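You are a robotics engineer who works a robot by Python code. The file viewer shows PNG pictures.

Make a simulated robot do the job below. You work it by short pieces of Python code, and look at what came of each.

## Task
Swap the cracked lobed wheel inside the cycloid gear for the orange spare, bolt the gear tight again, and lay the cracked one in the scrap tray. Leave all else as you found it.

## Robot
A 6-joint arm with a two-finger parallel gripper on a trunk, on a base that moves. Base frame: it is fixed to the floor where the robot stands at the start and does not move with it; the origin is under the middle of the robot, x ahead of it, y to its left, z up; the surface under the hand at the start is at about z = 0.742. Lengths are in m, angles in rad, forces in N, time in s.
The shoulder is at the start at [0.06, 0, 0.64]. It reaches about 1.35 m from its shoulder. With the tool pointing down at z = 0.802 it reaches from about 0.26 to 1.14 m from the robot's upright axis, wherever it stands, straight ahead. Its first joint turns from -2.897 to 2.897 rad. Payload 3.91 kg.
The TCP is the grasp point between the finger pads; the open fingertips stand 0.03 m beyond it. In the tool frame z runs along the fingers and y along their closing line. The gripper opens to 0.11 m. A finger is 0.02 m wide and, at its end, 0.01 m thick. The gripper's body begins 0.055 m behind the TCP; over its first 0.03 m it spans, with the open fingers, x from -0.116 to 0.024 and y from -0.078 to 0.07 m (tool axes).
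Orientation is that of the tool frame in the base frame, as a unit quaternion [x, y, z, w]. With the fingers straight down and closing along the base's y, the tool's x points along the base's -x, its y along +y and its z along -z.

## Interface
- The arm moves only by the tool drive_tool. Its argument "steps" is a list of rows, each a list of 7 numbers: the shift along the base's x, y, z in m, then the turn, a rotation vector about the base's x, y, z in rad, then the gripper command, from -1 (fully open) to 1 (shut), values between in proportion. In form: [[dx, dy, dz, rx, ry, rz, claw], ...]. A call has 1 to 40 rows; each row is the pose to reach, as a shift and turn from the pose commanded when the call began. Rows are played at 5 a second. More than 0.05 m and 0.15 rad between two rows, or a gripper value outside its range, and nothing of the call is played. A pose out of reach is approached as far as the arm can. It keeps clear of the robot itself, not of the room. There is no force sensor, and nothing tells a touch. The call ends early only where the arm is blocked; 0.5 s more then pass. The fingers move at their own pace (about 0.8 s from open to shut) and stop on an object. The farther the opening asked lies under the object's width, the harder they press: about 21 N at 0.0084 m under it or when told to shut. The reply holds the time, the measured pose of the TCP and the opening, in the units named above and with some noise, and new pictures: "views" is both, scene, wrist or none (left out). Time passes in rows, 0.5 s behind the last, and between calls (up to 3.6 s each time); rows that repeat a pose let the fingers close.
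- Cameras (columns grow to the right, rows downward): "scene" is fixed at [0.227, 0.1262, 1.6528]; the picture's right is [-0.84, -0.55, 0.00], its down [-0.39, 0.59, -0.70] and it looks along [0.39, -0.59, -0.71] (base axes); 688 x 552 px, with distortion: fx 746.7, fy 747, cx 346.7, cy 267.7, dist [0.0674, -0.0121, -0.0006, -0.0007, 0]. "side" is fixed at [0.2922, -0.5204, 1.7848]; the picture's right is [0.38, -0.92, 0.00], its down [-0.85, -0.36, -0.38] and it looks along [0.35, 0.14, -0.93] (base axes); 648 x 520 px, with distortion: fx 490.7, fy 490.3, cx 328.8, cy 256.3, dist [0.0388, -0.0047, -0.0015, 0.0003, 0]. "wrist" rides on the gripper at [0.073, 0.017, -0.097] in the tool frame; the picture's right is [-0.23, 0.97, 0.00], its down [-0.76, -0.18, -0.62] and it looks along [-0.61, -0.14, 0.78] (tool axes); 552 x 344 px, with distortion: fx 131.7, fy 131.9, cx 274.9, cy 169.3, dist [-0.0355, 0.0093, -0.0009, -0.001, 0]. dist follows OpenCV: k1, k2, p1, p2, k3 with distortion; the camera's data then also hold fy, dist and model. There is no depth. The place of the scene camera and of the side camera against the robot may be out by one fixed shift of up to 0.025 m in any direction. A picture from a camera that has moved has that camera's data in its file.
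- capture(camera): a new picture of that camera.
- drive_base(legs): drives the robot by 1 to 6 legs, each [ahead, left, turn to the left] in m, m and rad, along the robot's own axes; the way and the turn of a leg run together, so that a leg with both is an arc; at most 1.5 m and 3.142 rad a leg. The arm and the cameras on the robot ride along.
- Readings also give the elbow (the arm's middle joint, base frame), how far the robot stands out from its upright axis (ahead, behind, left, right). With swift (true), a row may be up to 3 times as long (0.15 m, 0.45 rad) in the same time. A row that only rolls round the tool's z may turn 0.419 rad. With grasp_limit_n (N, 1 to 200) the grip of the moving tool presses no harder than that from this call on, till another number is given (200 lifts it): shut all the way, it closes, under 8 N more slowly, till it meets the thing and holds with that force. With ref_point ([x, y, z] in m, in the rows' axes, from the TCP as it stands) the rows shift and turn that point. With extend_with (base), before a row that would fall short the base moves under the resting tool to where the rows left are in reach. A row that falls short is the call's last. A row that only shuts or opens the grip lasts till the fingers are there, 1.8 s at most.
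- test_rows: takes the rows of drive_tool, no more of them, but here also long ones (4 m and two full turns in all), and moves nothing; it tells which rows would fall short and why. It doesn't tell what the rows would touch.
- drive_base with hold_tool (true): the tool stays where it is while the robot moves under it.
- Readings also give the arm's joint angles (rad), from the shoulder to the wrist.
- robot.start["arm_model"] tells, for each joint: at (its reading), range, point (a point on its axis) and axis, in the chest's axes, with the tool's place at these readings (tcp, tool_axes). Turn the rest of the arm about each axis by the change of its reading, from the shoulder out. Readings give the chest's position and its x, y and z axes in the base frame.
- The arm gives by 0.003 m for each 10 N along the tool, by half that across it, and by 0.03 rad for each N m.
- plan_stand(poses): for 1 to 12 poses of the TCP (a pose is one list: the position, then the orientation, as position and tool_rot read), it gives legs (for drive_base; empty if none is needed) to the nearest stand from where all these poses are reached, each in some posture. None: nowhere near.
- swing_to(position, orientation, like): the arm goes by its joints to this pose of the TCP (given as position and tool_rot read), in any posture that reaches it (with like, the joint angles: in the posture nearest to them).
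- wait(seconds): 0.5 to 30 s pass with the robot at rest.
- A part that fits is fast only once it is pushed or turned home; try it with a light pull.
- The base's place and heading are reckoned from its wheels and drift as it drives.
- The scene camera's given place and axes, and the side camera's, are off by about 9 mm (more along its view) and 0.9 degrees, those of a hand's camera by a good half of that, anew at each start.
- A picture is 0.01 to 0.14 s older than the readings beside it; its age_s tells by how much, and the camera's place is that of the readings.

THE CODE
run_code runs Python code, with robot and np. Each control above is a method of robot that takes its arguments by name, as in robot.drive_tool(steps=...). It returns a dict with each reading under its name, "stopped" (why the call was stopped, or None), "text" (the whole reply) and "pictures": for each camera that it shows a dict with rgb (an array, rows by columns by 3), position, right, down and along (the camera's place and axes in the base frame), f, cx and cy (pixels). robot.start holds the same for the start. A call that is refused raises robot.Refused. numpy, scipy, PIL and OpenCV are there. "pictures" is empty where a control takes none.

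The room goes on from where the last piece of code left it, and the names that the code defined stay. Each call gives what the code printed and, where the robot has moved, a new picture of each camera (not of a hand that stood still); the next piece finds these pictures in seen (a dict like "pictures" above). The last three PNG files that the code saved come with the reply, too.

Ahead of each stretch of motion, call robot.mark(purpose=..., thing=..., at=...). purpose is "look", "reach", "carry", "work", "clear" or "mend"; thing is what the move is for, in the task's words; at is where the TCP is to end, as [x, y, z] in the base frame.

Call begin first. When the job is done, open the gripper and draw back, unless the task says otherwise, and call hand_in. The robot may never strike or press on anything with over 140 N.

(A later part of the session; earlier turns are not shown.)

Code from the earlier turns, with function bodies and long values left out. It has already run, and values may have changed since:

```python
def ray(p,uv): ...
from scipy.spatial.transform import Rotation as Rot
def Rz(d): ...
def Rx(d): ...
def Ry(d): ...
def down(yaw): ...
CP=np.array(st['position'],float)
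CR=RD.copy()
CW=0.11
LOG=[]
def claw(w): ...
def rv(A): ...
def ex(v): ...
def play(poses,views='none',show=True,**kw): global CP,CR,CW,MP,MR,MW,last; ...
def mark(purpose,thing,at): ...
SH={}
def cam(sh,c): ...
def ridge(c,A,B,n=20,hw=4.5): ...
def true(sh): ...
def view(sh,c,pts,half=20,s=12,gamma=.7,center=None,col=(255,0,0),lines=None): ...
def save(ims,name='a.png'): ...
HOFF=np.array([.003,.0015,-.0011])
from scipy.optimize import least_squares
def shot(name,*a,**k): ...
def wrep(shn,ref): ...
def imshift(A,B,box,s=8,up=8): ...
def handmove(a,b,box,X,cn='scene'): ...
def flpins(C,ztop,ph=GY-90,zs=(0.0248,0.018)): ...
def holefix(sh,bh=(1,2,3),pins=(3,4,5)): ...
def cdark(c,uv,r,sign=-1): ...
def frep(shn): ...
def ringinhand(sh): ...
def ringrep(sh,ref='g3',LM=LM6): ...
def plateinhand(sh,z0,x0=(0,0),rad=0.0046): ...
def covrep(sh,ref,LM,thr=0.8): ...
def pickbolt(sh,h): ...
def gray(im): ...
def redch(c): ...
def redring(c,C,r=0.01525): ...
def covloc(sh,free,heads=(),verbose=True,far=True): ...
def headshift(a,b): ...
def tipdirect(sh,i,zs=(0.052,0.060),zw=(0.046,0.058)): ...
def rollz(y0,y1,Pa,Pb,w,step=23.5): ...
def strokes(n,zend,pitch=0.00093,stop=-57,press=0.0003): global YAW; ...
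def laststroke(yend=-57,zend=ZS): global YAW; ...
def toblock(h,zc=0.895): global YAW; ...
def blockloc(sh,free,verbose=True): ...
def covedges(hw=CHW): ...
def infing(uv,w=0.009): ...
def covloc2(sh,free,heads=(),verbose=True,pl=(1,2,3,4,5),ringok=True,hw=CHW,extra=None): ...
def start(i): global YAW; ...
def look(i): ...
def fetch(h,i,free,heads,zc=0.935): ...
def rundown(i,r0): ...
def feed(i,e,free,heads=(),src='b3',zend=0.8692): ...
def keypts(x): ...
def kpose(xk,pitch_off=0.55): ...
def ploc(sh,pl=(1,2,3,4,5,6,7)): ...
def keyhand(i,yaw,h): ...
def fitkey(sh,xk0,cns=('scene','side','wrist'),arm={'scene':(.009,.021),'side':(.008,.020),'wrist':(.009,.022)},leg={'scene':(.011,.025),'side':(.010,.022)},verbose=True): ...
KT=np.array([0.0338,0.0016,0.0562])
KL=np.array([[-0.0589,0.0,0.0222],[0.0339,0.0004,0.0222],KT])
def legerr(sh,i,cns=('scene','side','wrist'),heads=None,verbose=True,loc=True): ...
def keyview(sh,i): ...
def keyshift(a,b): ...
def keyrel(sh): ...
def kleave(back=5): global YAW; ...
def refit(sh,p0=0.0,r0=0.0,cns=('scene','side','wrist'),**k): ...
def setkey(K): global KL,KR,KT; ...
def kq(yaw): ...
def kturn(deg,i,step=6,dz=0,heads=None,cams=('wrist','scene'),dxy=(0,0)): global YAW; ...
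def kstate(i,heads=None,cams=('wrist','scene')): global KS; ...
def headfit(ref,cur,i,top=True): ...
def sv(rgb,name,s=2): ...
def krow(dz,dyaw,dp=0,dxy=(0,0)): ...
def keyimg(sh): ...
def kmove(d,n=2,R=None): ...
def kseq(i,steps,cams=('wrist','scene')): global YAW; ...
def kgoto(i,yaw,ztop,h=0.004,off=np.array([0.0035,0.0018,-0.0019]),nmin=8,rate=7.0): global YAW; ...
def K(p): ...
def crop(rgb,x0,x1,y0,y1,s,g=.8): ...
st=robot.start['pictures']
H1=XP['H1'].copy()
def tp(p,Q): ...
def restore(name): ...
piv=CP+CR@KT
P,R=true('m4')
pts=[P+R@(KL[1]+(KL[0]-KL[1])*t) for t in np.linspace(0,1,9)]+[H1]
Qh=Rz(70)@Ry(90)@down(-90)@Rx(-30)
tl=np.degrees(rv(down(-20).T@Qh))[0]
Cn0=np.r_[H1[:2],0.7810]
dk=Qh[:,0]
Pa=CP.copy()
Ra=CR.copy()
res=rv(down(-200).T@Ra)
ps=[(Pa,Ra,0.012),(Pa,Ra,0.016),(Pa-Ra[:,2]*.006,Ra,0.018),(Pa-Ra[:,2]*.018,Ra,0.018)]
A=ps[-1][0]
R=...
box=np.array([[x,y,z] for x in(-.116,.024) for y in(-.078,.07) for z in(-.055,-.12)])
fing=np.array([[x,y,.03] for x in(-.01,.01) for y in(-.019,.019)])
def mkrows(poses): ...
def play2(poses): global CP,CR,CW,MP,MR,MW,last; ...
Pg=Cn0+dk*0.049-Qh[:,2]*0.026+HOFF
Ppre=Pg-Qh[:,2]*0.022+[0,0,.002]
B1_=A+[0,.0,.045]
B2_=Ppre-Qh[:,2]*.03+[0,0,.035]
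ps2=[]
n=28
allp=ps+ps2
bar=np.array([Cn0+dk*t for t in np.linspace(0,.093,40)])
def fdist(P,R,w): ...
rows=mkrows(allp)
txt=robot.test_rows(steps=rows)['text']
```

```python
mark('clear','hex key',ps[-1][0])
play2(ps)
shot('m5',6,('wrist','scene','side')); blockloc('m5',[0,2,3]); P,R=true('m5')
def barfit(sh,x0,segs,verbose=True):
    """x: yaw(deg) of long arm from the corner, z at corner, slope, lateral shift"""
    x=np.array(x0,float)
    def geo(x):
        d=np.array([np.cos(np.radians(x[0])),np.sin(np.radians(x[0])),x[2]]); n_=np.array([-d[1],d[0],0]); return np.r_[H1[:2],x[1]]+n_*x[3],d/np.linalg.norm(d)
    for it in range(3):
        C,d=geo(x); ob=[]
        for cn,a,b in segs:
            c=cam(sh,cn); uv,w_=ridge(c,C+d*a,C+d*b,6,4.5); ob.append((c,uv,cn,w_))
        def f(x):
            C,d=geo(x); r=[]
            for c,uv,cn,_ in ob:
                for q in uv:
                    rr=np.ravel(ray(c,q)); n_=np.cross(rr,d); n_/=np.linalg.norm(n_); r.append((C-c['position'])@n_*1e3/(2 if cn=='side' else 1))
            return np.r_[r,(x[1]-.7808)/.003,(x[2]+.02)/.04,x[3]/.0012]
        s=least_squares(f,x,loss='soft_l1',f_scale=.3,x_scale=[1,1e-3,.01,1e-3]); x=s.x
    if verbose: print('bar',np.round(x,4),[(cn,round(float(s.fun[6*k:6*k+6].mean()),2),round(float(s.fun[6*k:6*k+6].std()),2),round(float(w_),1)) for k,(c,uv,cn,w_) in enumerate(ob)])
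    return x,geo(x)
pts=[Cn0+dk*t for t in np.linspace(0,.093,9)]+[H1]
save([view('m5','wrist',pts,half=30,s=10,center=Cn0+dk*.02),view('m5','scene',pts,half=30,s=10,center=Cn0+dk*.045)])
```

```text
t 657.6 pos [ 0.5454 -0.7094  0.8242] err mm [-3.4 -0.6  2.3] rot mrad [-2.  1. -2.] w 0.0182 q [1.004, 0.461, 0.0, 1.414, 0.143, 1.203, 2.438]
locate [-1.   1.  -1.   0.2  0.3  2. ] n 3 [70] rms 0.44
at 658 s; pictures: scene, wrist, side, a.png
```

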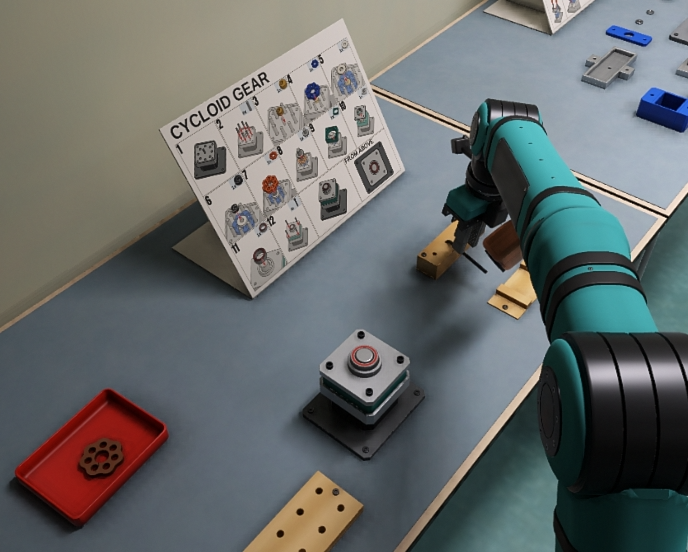

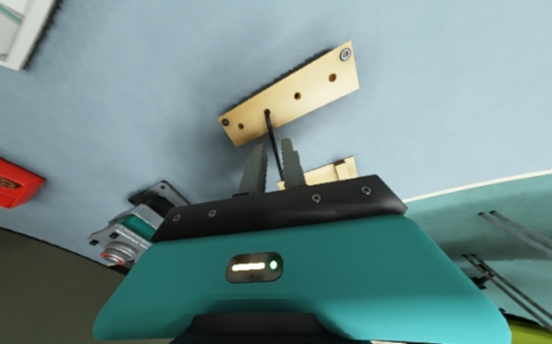

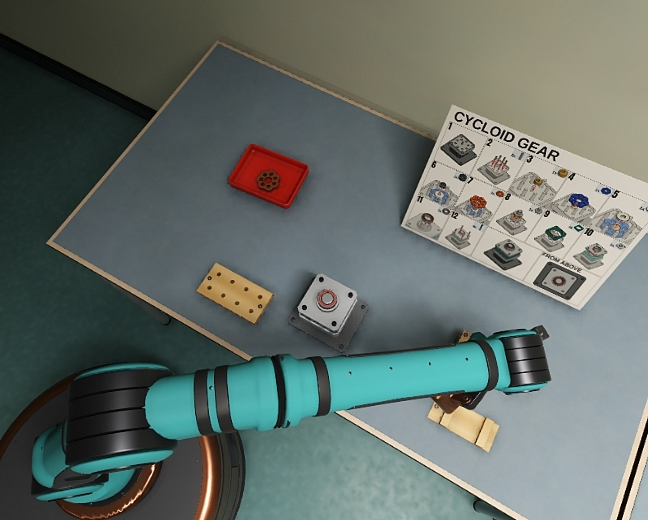

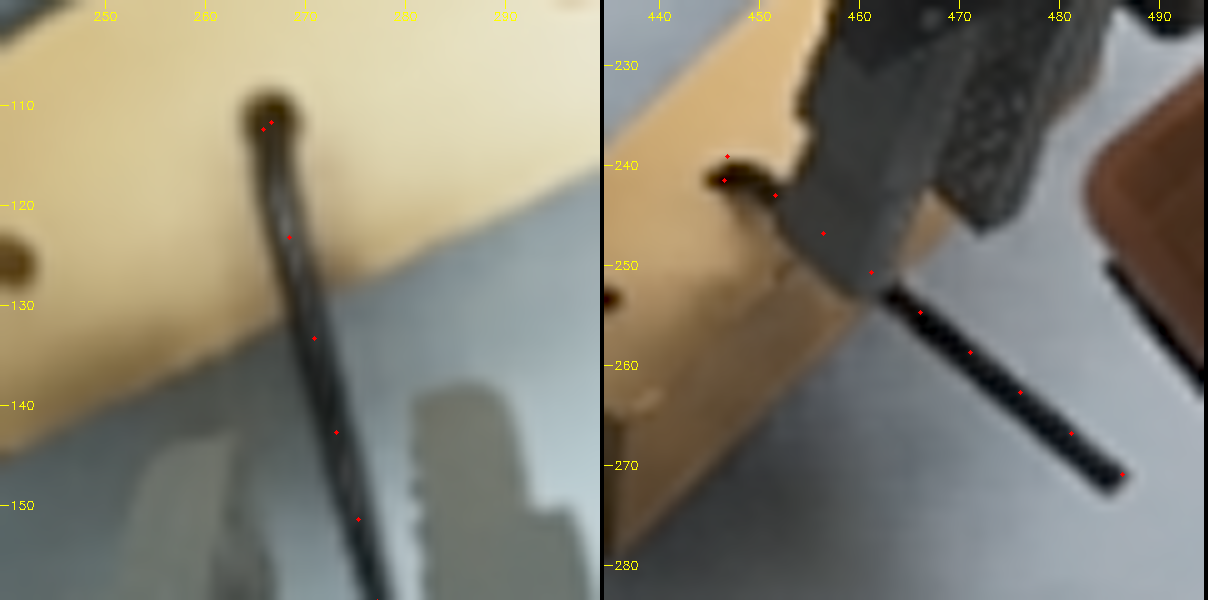

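```python
xb,(Cb,db)=barfit('m5',[160,.7808,-.02,0],[('wrist',.022,.055),('scene',.045,.085)])
print(Cb,db, 'pinch',Cb+db*.049)
def grasp_pose(Cb,db,s=.049,dep=.026):
    x=db/np.linalg.norm(db); up=np.array([0,0,1.]); up=up-x*(x@up); up/=np.linalg.norm(up)
    side=np.cross(up,x); z=-up*.5+side*np.sqrt(3)/2
    if z@Qh[:,2]<.9: z=-up*.5-side*np.sqrt(3)/2
    Q=np.c_[x,np.cross(z,x),z]; return Cb+x*s-z*dep,Q
Pgt,Qg=grasp_pose(Cb,db); print(Pgt,np.degrees(rv(Qg@Qh.T)))
Pg=Pgt+HOFF; Ppre=Pg-Qg[:,2]*0.022+[0,0,.001]; dQ=rv(Qg@Qh.T)
A=CP.copy(); B1_=A+[0,.0,.045]; B2_=Ppre-Qg[:,2]*.03+[0,0,.035]; ps2=[]; n=28
for k in range(1,n+1):
    t=k/n; u=np.interp(t,[0,.06,.92,1],[0,.035,.965,1])
    p=(1-u)**3*A+3*(1-u)**2*u*B1_+3*(1-u)*u*u*B2_+u**3*Ppre
    s=np.clip((u-.15)/.85,0,1); s=.7*s+.3*(.5-.5*np.cos(np.pi*s))
    ps2.append((p,ex(dQ*u)@down(-200+180*u)@Rx(tl*s)@ex(res*max(0,1-u*3)),0.018))
print('low body',np.round(min((Pg+box@Qg.T)[:,2]),4))
rows=mkrows(ps2); print('max rv step',max(np.linalg.norm(np.subtract(a[3:6],b[3:6])) for a,b in zip(rows,rows[1:])))
txt=robot.test_rows(steps=rows)['text']; print(txt[:300])
if txt.startswith('every') and np.linalg.norm(dQ)<.08:
    mark('reach','hex key',Pg); play2(ps2); shot('m6',6,('wrist','scene','side'))
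    pts=[Cb+db*t for t in np.linspace(0,.093,9)]+[H1]; P,R=true('m6'); pts+=[P+R@[0,0,.026]]
    save([view('m6','wrist',pts,half=40,s=7,center=Cb+db*.06),view('m6','scene',pts,half=35,s=8,center=Cb+db*.045),view('m6','side',pts,half=35,s=8,center=Cb+db*.045)])
```

```text
bar [159.7889   0.7813  -0.0241  -0.0003] [('wrist', -0.04, 0.19, 4.8), ('scene', 0.0, 0.06, 3.5)]
[ 0.5848 -0.7212  0.7813] [-0.9382  0.3454 -0.0241] pinch [ 0.5388 -0.7042  0.7801]
[ 0.5463 -0.683   0.7931] [-0.474  -1.2948 -0.2111]
low body 0.7583
max rv step 0.1432853946184017
every row is in reach
t 663.7 pos [ 0.5531 -0.6635  0.8062] err mm [-2.5  0.   2.2] rot mrad [1. 2. 1.] w 0.0182 q [0.735, 0.37, 0.0, 1.787, -1.292, 0.981, 0.422]
at 664 s; pictures: scene, wrist, side, a.png
```

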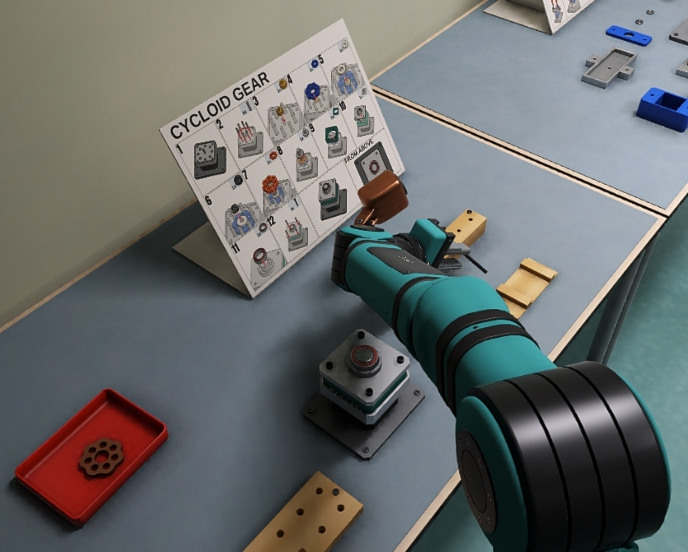

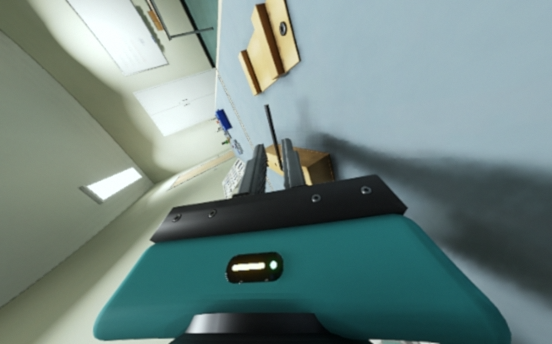

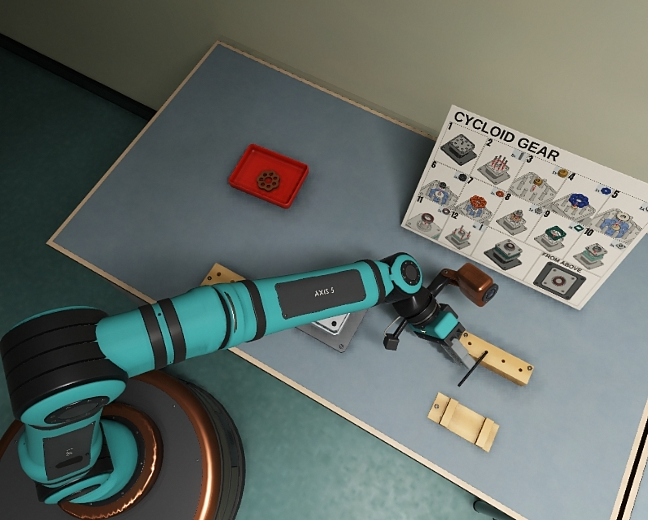

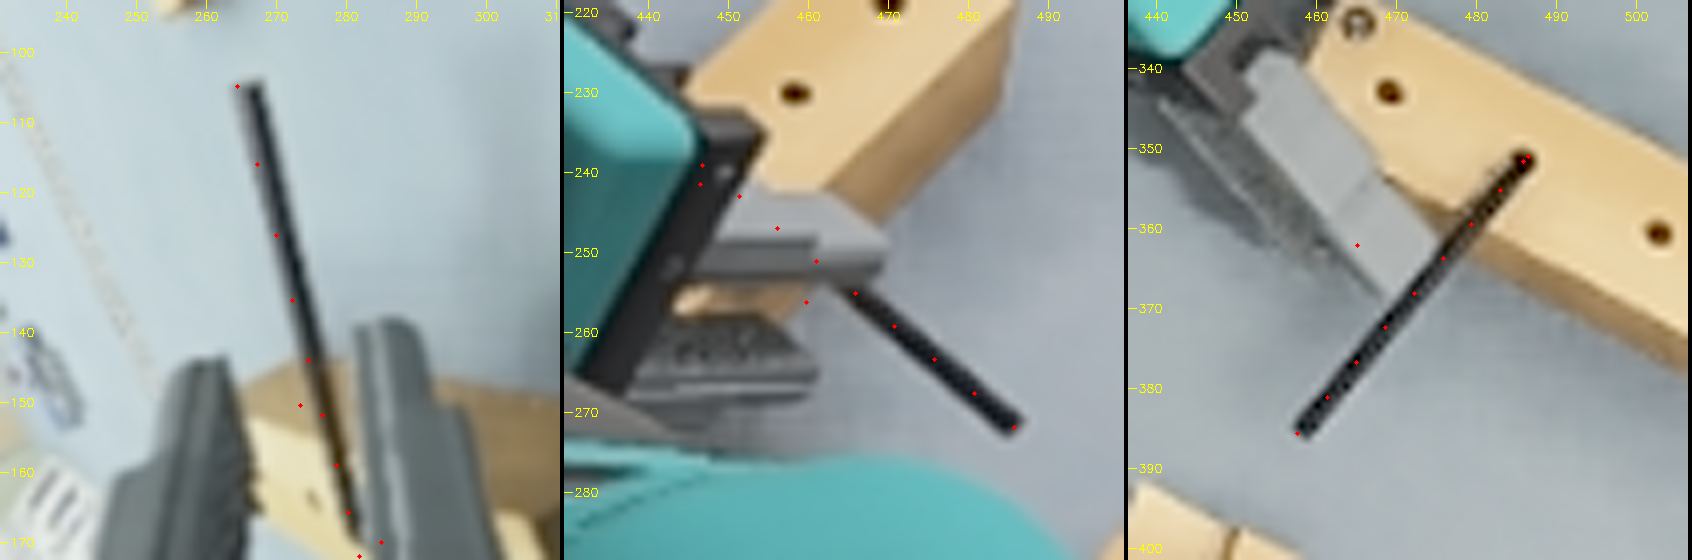

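```python
xb,(Cb,db)=barfit('m6',xb,[('scene',.05,.085),('side',.03,.085)])
P,R=true('m6'); print('cmd-cam',np.round((CP-P)*1e3,1))
def barin(sh,a,b,zt=None):
    P,R=true(sh); c=cam(sh,'wrist'); uv,w_=ridge(c,Cb+db*a,Cb+db*b,6,4.5); out=[]
    for q in uv:
        rr=R.T@np.ravel(ray(c,q)); o=R.T@(c['position']-P); t=(zt-o[2])/rr[2]; out.append((o+t*rr)[:2])
    out=np.array(out)*1e3; k=np.polyfit(out[:,0],out[:,1],1); return np.round(k[1],2),np.round(np.degrees(k[0]),1),np.round(out[[0,-1],0],0),w_
pin=CR.T@(Cb+db*.049-(CP-HOFF)); print('bar in tool by cmd',np.round(pin*1e3,1),'by cam',np.round(R.T@(Cb+db*.049-P)*1e3,1))
print(barin('m6',.056,.085,pin[2]))
```

```text
bar [159.6666   0.7809  -0.0219   0.    ] [('scene', 0.0, 0.07, 3.5), ('side', -0.02, 0.13, 3.0)]
cmd-cam [ 4.   2.1 -0.1]
bar in tool by cmd [ 0.   1.  48.8] by cam [-0.7  0.6 47.6]
(np.float64(1.5), np.float64(1.0), array([ 6., 35.]), np.float64(4.048010896620783))
at 664 s; pictures: none, as the robot has not moved
```

```python
Pg=CP+CR@np.array([0,.0013,.0224]); A=CP.copy()
mark('reach','hex key',Pg)
play([(A+(Pg-A)*s,CR,w) for s,w in [(.2,.017),(.5,.015),(.78,.014),(.94,.014),(1,.014)]])
shot('m7',6,('wrist','scene','side'))
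P,R=true('m7'); pin=CR.T@(Cb+db*.049-(CP-HOFF)); print('bar in tool by cmd',np.round(pin*1e3,1),'by cam',np.round(R.T@(Cb+db*.049-P)*1e3,1)); print(barin('m7',.066,.087,pin[2]))
pts=[Cb+db*t for t in np.linspace(0,.093,9)]+[CP-HOFF+CR@[x,y,.0298] for x in(-.01,.01) for y in (-.017,-.007,.007,.017)]
save([view('m7','wrist',pts,half=30,s=10,center=Cb+db*.06),view('m7','scene',pts,half=25,s=12,center=Cb+db*.049),view('m7','side',pts,half=25,s=12,center=Cb+db*.049)])
```

```text
t 665.0 pos [ 0.5478 -0.6811  0.7928] err mm [-1.6  0.1  1.1] rot mrad [3. 3. 4.] w 0.0142 q [0.756, 0.391, 0.0, 1.78, -1.307, 0.96, 0.429]
bar in tool by cmd [ 0.  -0.3 26.4] by cam [ 0.6 -1.2 27.3]
(np.float64(-0.42), np.float64(1.2), array([18., 39.]), np.float64(4.714626519926872))
at 665 s; pictures: scene, wrist, side, a.png
```

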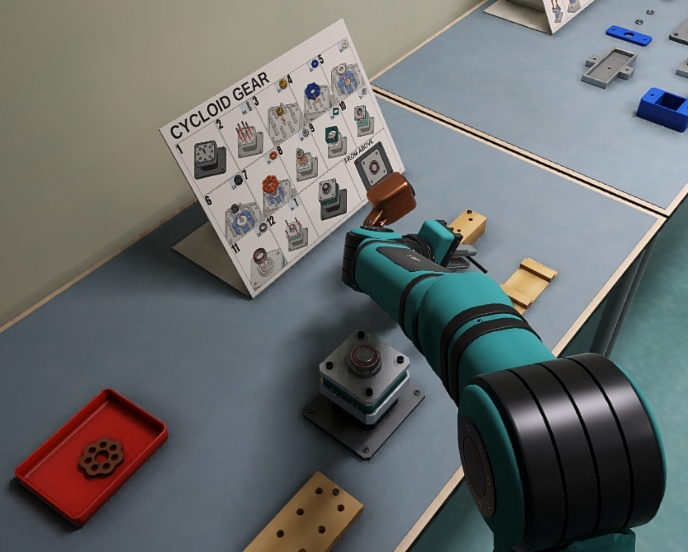

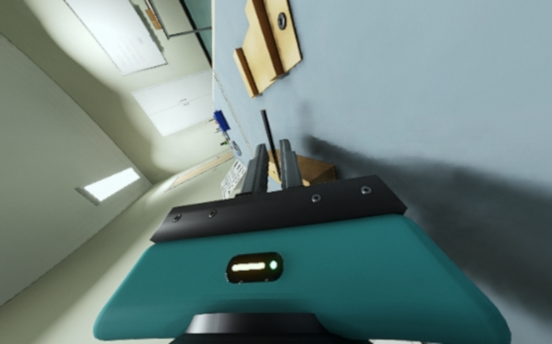

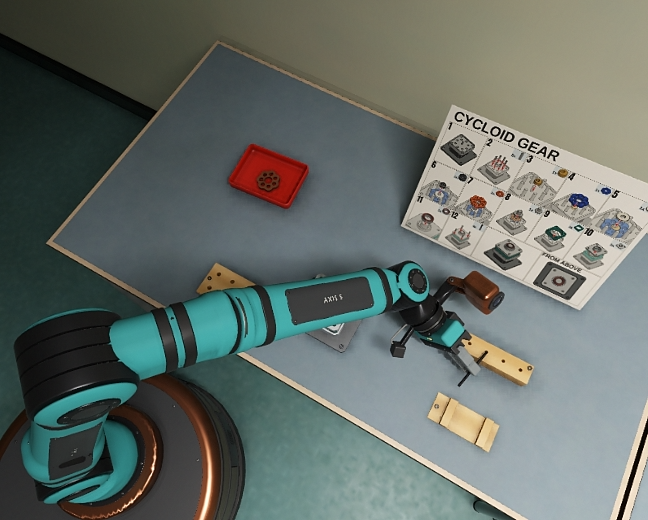

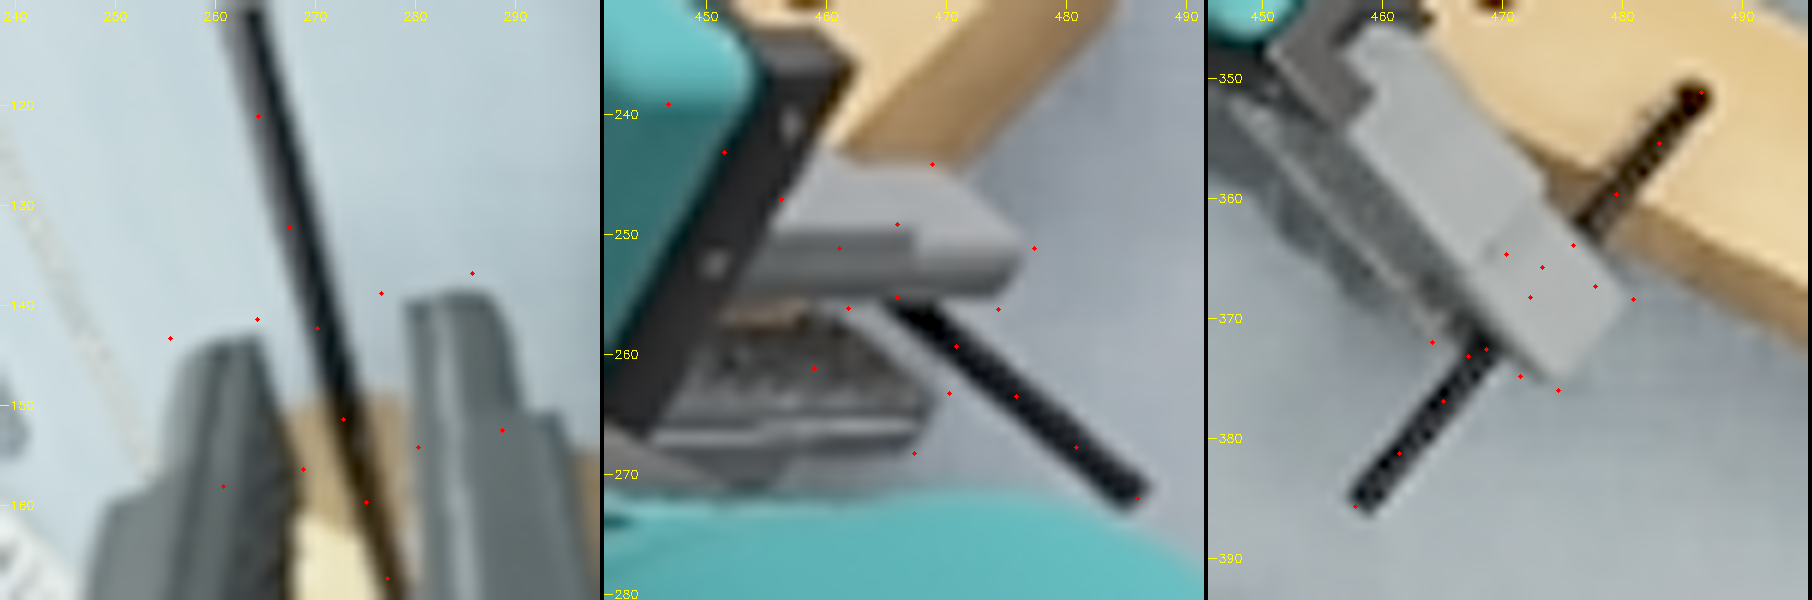

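```python
Pg=CP+CR@np.array([0,-.0004,.0011])
play([(Pg,CR,.011),(Pg,CR,0.0)])
shot('m8',6,('wrist','scene','side'))
xb,(Cb,db)=barfit('m8',xb,[('scene',.066,.087),('side',.066,.087)])
P,R=true('m8'); pin=CR.T@(Cb+db*.049-(CP-HOFF)); print('bar in tool by cmd',np.round(pin*1e3,1),'by cam',np.round(R.T@(Cb+db*.049-P)*1e3,1)); print(barin('m8',.066,.087,pin[2]))
pts=[Cb+db*t for t in np.linspace(0,.093,9)]+[CP-HOFF+CR@[x,y,.0298] for x in(-.01,.01) for y in (-.012,-.002,.002,.012)]
save([view('m8','wrist',pts,half=30,s=10,center=Cb+db*.06),view('m8','scene',pts,half=25,s=12,center=Cb+db*.049),view('m8','side',pts,half=25,s=12,center=Cb+db*.049)])
```

```text
t 665.6 pos [ 0.5479 -0.6827  0.7942] err mm [-1.1 -0.4  2.7] rot mrad [-4. -1.  3.] w 0.0045 q [0.757, 0.391, 0.0, 1.78, -1.316, 0.958, 0.442]
bar [160.0826   0.7808  -0.0222   0.    ] [('scene', -0.0, 0.07, 3.5), ('side', 0.01, 0.07, 2.9)]
bar in tool by cmd [ 0.   0.  25.7] by cam [-0.3 -0.3 25.3]
(np.float64(0.16), np.float64(0.3), array([16., 38.]), np.float64(4.773267131366707))
at 666 s; pictures: scene, wrist, side, a.png
```

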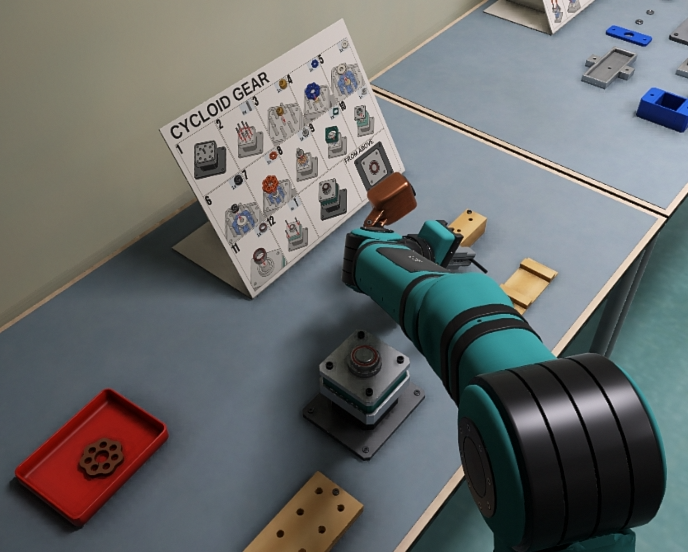

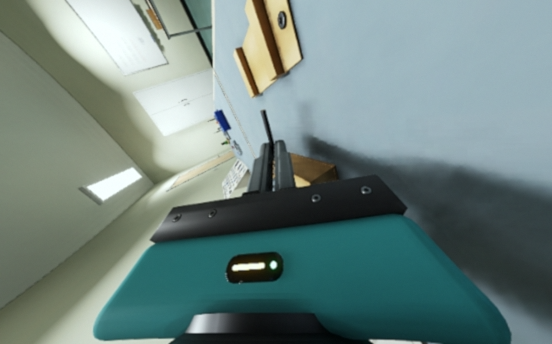

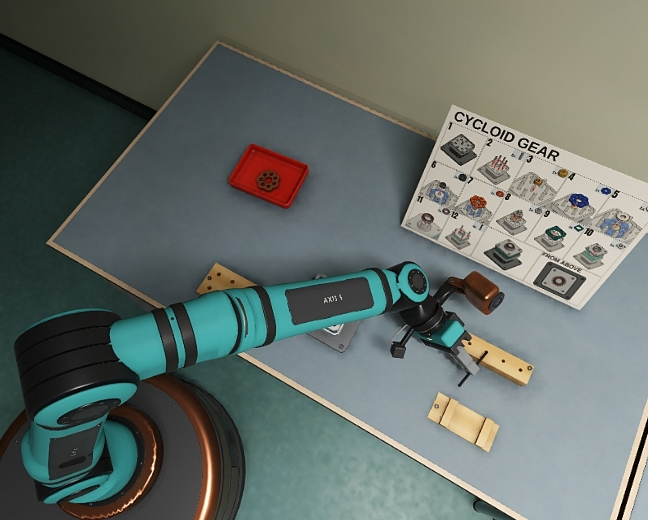

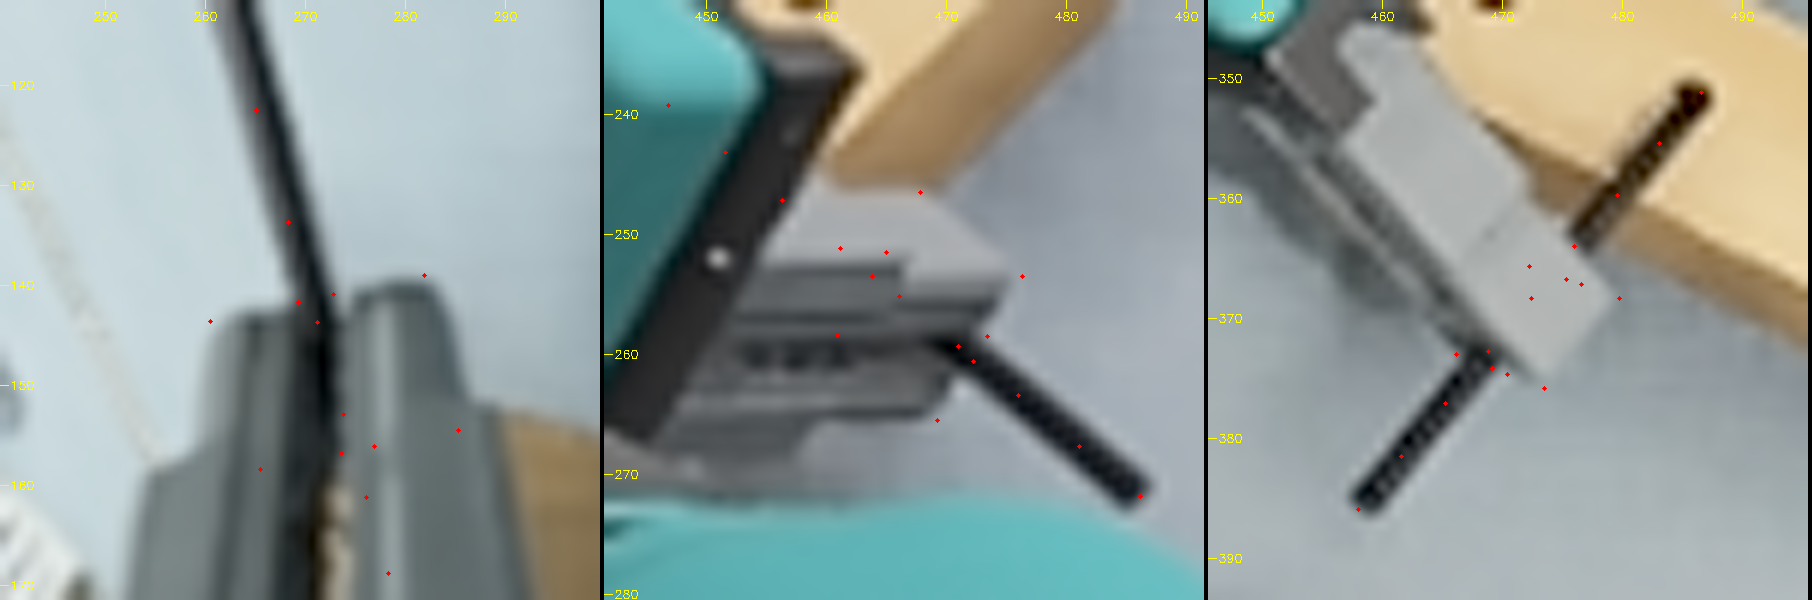

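```python
KC=np.array([-.049,0,.0256]); legt=np.array([0,np.sin(np.pi/3),.5]); KM=KC+legt*.017
Qlev=down(-20)@Rx(60); A=CP+CR@KM; Ra=CR.copy(); dR=rv(Qlev@Ra.T); print(np.degrees(dR))
mark('carry','hex key',CP+[0,0,.036])
def lrow(z,s): Q=ex(dR*s)@Ra; return (A+[0,0,z]-Q@KM,Q,0.0)
play([lrow(.001,.3),lrow(.0035,.7),lrow(.007,1),lrow(.011,1)])
if (MP-CP)[2]>-.0008 and abs(MW-.0045)<.0006:
    play([lrow(z,1) for z in (.015,.021,.027,.033,.037)])
shot('m9',6,('wrist','scene','side'))
P=CP-HOFF; pts=[P+CR@(KC+[t,0,0]) for t in np.linspace(0,.093,9)]+[P+CR@(KC+legt*t) for t in np.linspace(0,.034,4)]
save([view('m9','wrist',pts,half=30,s=10,center=pts[5]),view('m9','scene',pts,half=30,s=10,center=pts[3]),view('m9','side',pts,half=30,s=10,center=pts[3])])
```

```text
[0.474  1.2948 0.2111]
t 666.8 pos [ 0.5468 -0.6843  0.8055] err mm [-2.8 -1.6  1.8] rot mrad [-2. -5.  6.] w 0.0045 q [0.757, 0.384, 0.0, 1.766, -1.292, 0.967, 0.387]
t 668.2 pos [ 0.5461 -0.684   0.8306] err mm [-3.5 -1.3  0.9] rot mrad [-0. -5. -1.] w 0.0045 q [0.757, 0.365, 0.0, 1.745, -1.265, 0.983, 0.34]
at 668 s; pictures: scene, wrist, side, a.png
```

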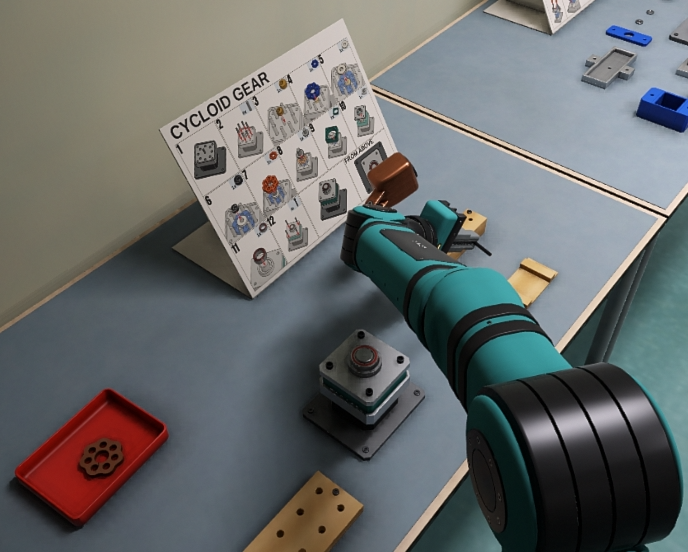

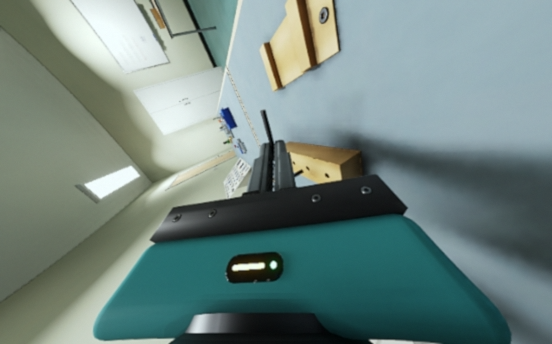

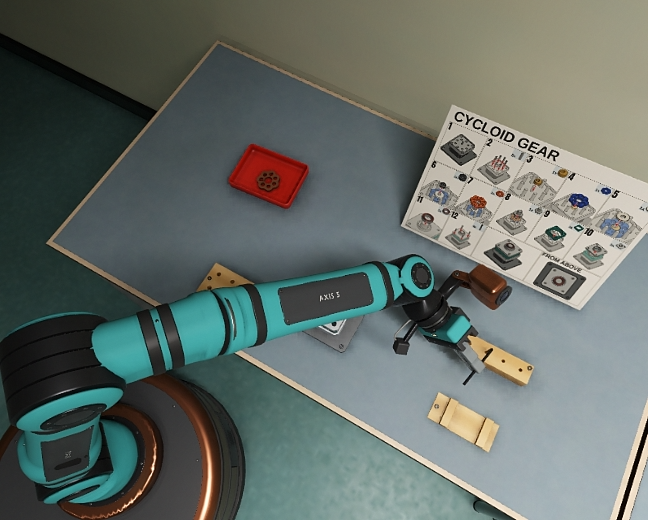

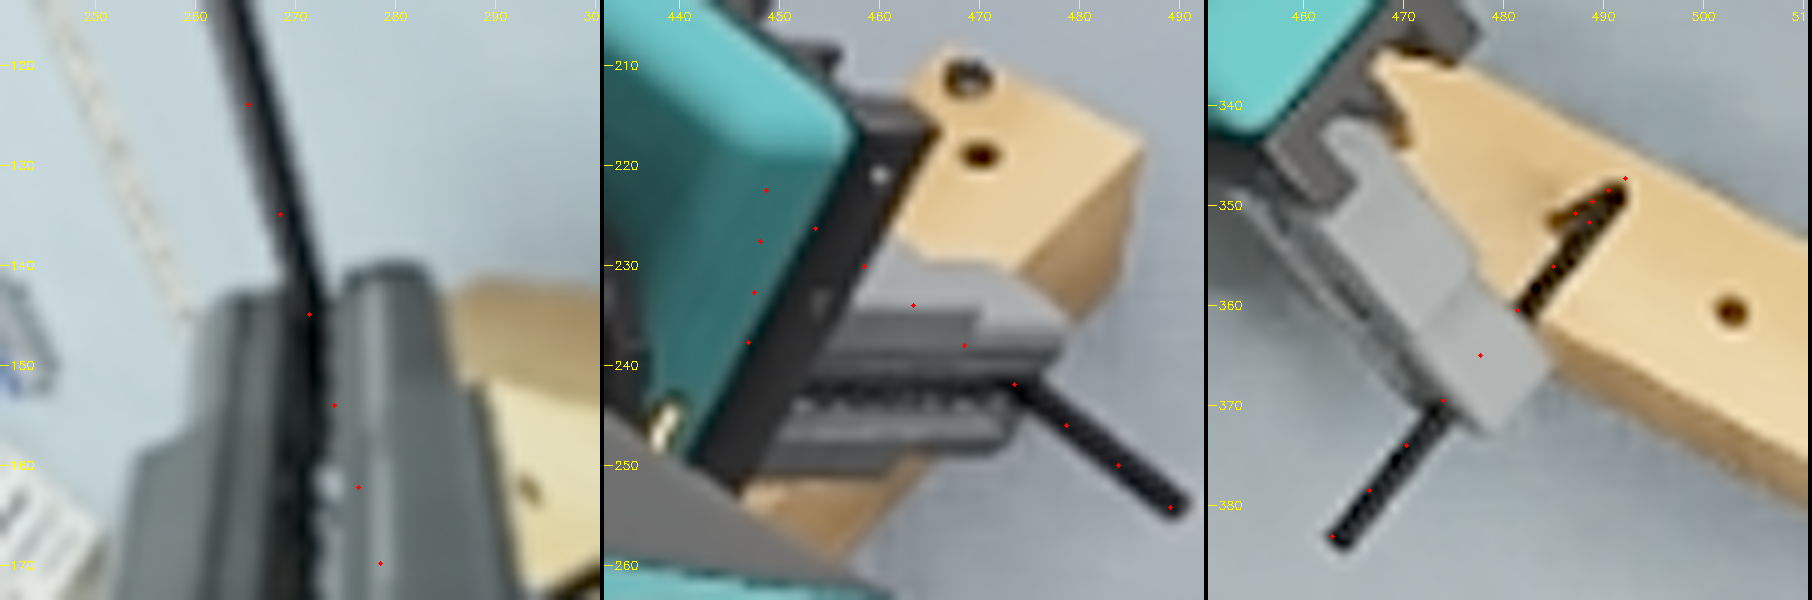

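```python
Kc=np.array([0.4280,-0.7705,0.7555]); Qf=down(-89.8)@Rx(-30); print(np.round(Qf,3), np.round(Qf@legt,3))
KP=np.array([0,0,.0256]); Pf=Kc+Qf[:,0]*.049
RO=np.array([.003,.001,-.0011])
A=CP+CR@KP; Bq=Pf+RO+[0,0,.010]; n=18; ps3=[]
for k in range(1,n+1):
    t=k/n; u=np.interp(t,[0,.08,.86,1],[0,.04,.94,1])
    p=(1-u)**3*A+3*(1-u)**2*u*(A+[-.02,0,.02])+3*(1-u)*u*u*(Bq+[0,0,.05])+u**3*Bq
    s=np.clip(u/.95,0,1); Q=down(-20-69.8*s)@Rx(60-90*s); ps3.append((p-Q@KP,Q,0.0))
kp=np.array([KC,KC+[.093,0,0],KC+legt*.034])
print('tip',[tuple(np.round(P+R@kp[2]-HOFF,3)) for P,R,w in ps3][:8]); print('low body',np.round([min((P+box@R.T)[:,2]) for P,R,w in ps3],3))
rows=mkrows(ps3); print('max rv step',max(np.linalg.norm(np.subtract(a[3:6],b[3:6])) for a,b in zip(rows,rows[1:])))
txt=robot.test_rows(steps=rows)['text']; print(txt[:300])
pts=[Kc+Qf[:,0]*t for t in np.linspace(0,.093,9)]+[Kc+Qf@legt*t for t in np.linspace(0,.034,4)]
SH['st']={'scene':st['scene'],'side':st['side']}
save([view('st','scene',pts,half=40,s=8,center=Pf),view('st','side',pts,half=40,s=8,center=Pf)])
```

```text
[[-0.003  0.866  0.5  ]
 [ 1.     0.003  0.002]
 [ 0.     0.5   -0.866]] [ 1.     0.003 -0.   ]
tip [(np.float64(0.583), np.float64(-0.722), np.float64(0.786)), (np.float64(0.579), np.float64(-0.723), np.float64(0.788)), (np.float64(0.573), np.float64(-0.724), np.float64(0.791)), (np.float64(0.566), np.float64(-0.726), np.float64(0.793)), (np.float64(0.558), np.float64(-0.728), np.float64(0.794)), (np.float64(0.549), np.float64(-0.731), np.float64(0.795)), (np.float64(0.54), np.float64(-0.734), np.float64(0.796)), (np.float64(0.53), np.float64(-0.738), np.float64(0.795))]
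low body [0.803 0.814 0.827 0.839 0.851 0.861 0.869 0.877 0.882 0.886 0.884 0.869 0.852 0.835 0.815 0.802 0.799 0.795]
max rv step 0.13836869678689323
every row is in reach
at 668 s; pictures: scene, wrist, side, a.png
```

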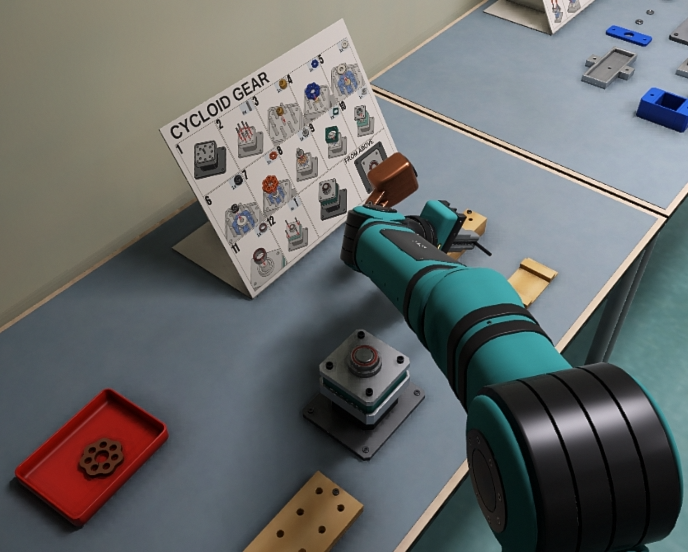

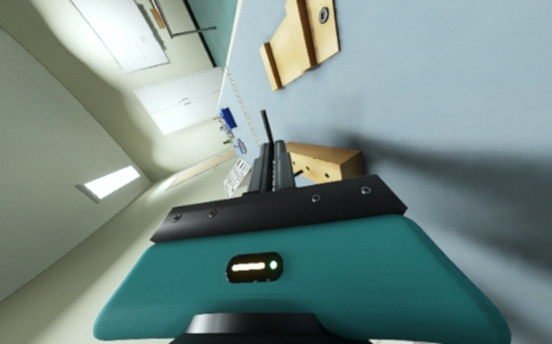

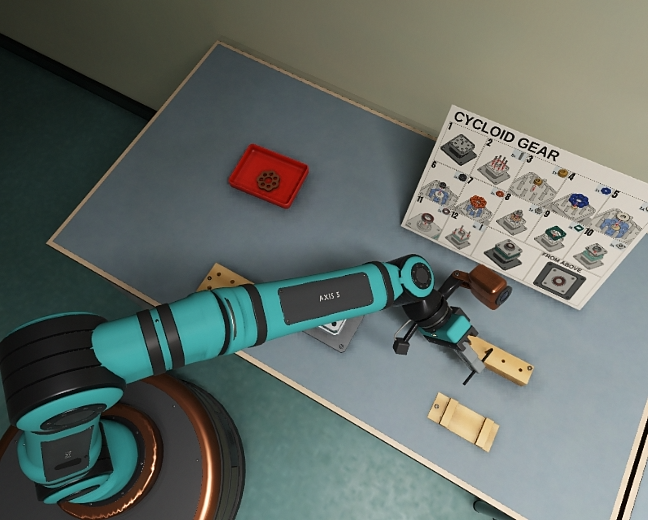

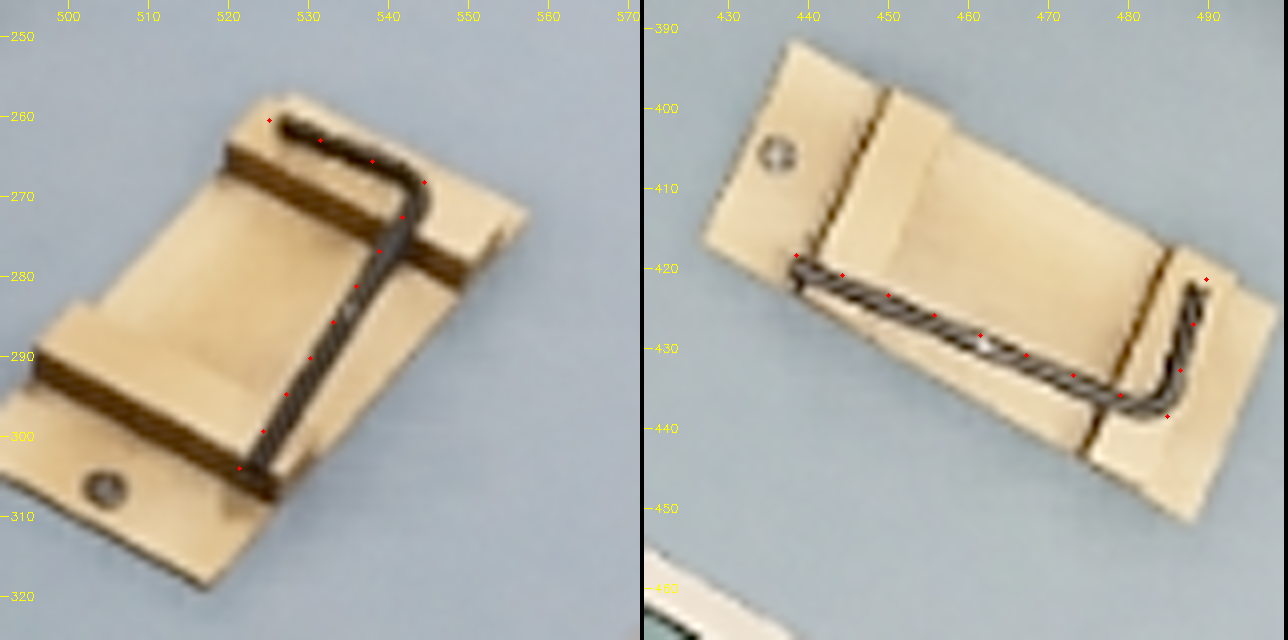

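```python
ps3=[(P+np.array([0,.001,0])*(k+1)/n,R,w) for k,(P,R,w) in enumerate(ps3)]; Kc=Kc+[0,.001,0]; Pf=Pf+[0,.001,0]
mark('carry','hex key',Pf+RO-Qf@KP)
play2(ps3); shot('n1',6,('wrist','scene','side'))
P,R=true('n1'); print('cmd-cam',np.round((CP-P)*1e3,1))
P=CP-RO; pts=[P+CR@(KC+[t,0,0]) for t in np.linspace(0,.093,9)]+[P+CR@(KC+legt*t) for t in np.linspace(0,.034,4)]
save([view('n1','wrist',pts,half=30,s=10,center=pts[5]),view('n1','scene',pts,half=38,s=8,center=pts[3]),view('n1','side',pts,half=38,s=8,center=pts[3])])
```

```text
t 672.1 pos [ 0.4157 -0.7201  0.7894] err mm [-2.3 -0.6  2.8] rot mrad [-0.  2.  4.] w 0.0045 q [1.234, 0.36, 0.0, 1.686, 0.599, 0.995, 0.021]
cmd-cam [ 2.9  1.7 -2. ]
at 672 s; pictures: scene, wrist, side, a.png
```

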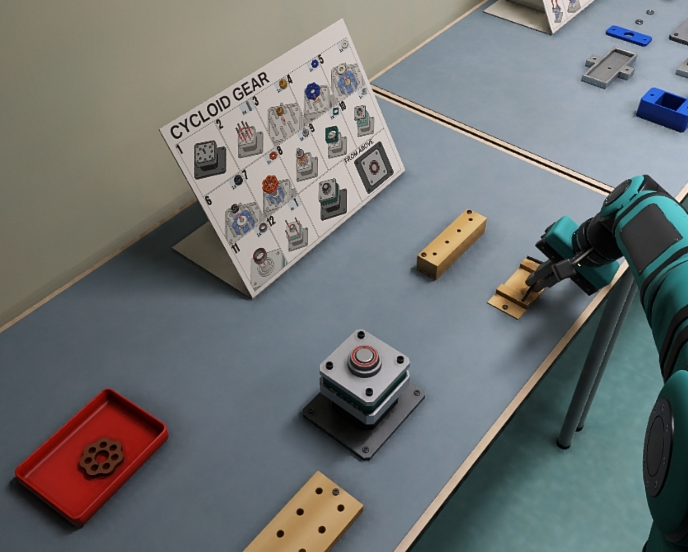

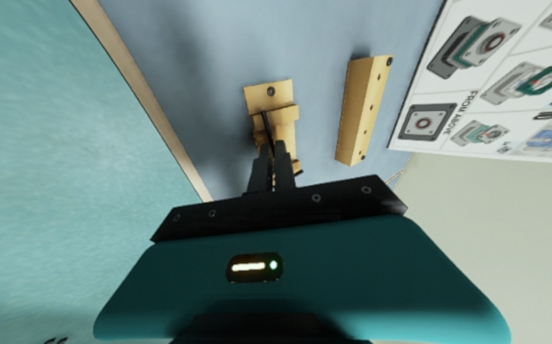

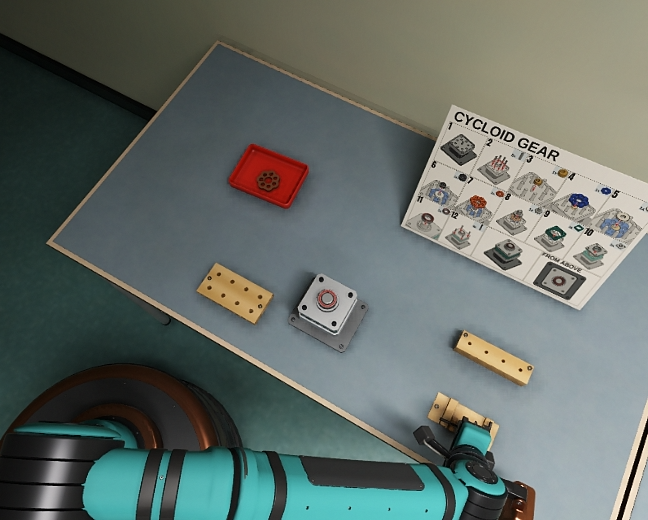

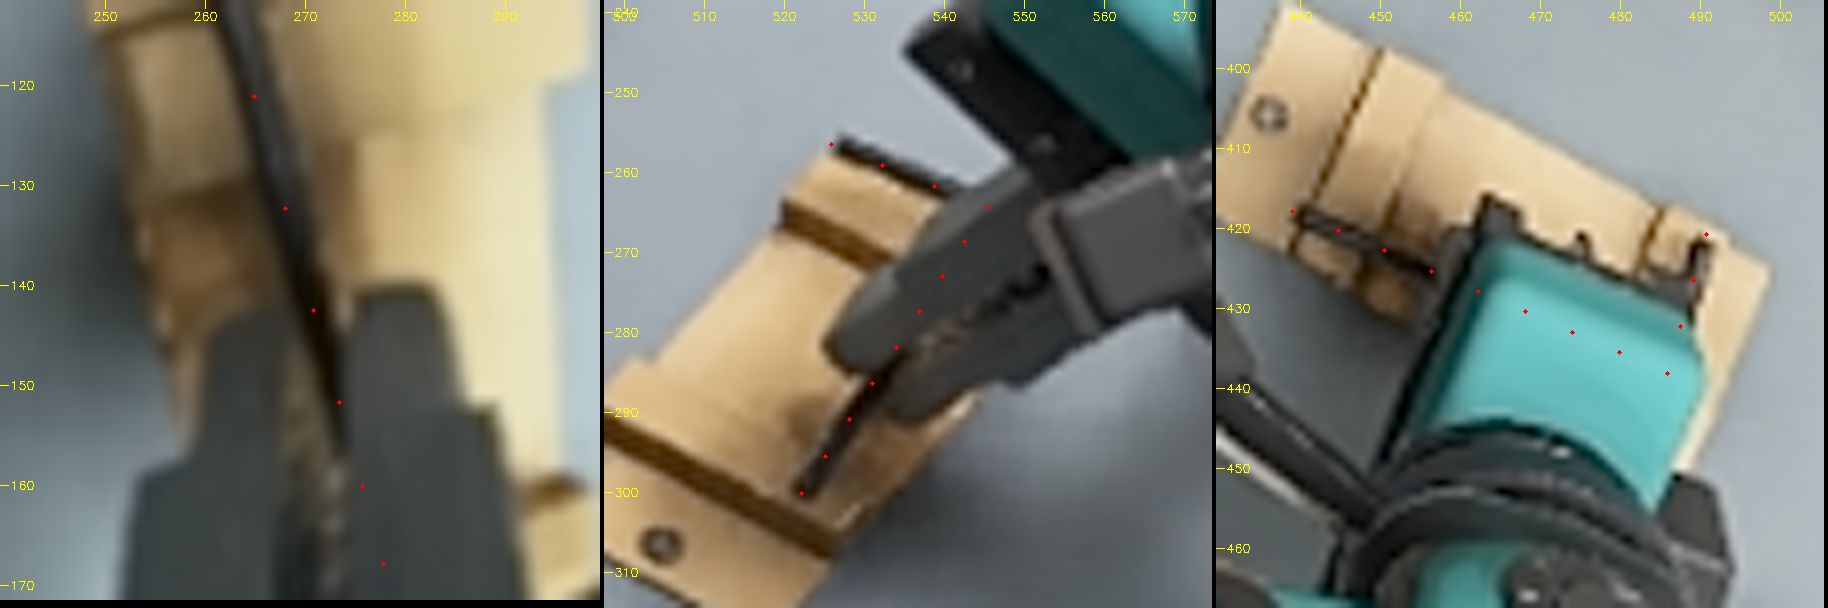

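```python
A=CP.copy()
play([(A+[0,0,-z],CR,0.0) for z in (.003,.0065,.009,.0105)])
shot('n2',6,('wrist','scene','side'))
P,R=true('n2'); print('cmd-cam',np.round((CP-P)*1e3,1))
pts=[Kc+Qf[:,0]*t for t in np.linspace(0,.093,9)]+[Kc+Qf@legt*t for t in np.linspace(0,.034,4)]
save([view('n2','wrist',pts,half=30,s=10,center=pts[5]),view('n2','scene',pts,half=38,s=8,center=pts[3]),view('n2','side',pts,half=38,s=8,center=pts[3])])
```

```text
t 673.2 pos [ 0.4154 -0.7206  0.7796] err mm [-2.6 -1.1  3.5] rot mrad [2. 1. 6.] w 0.0045 q [1.234, 0.368, 0.0, 1.691, 0.604, 0.99, 0.012]
cmd-cam [ 1.9  2.6 -4. ]
at 673 s; pictures: scene, wrist, side, a.png
```

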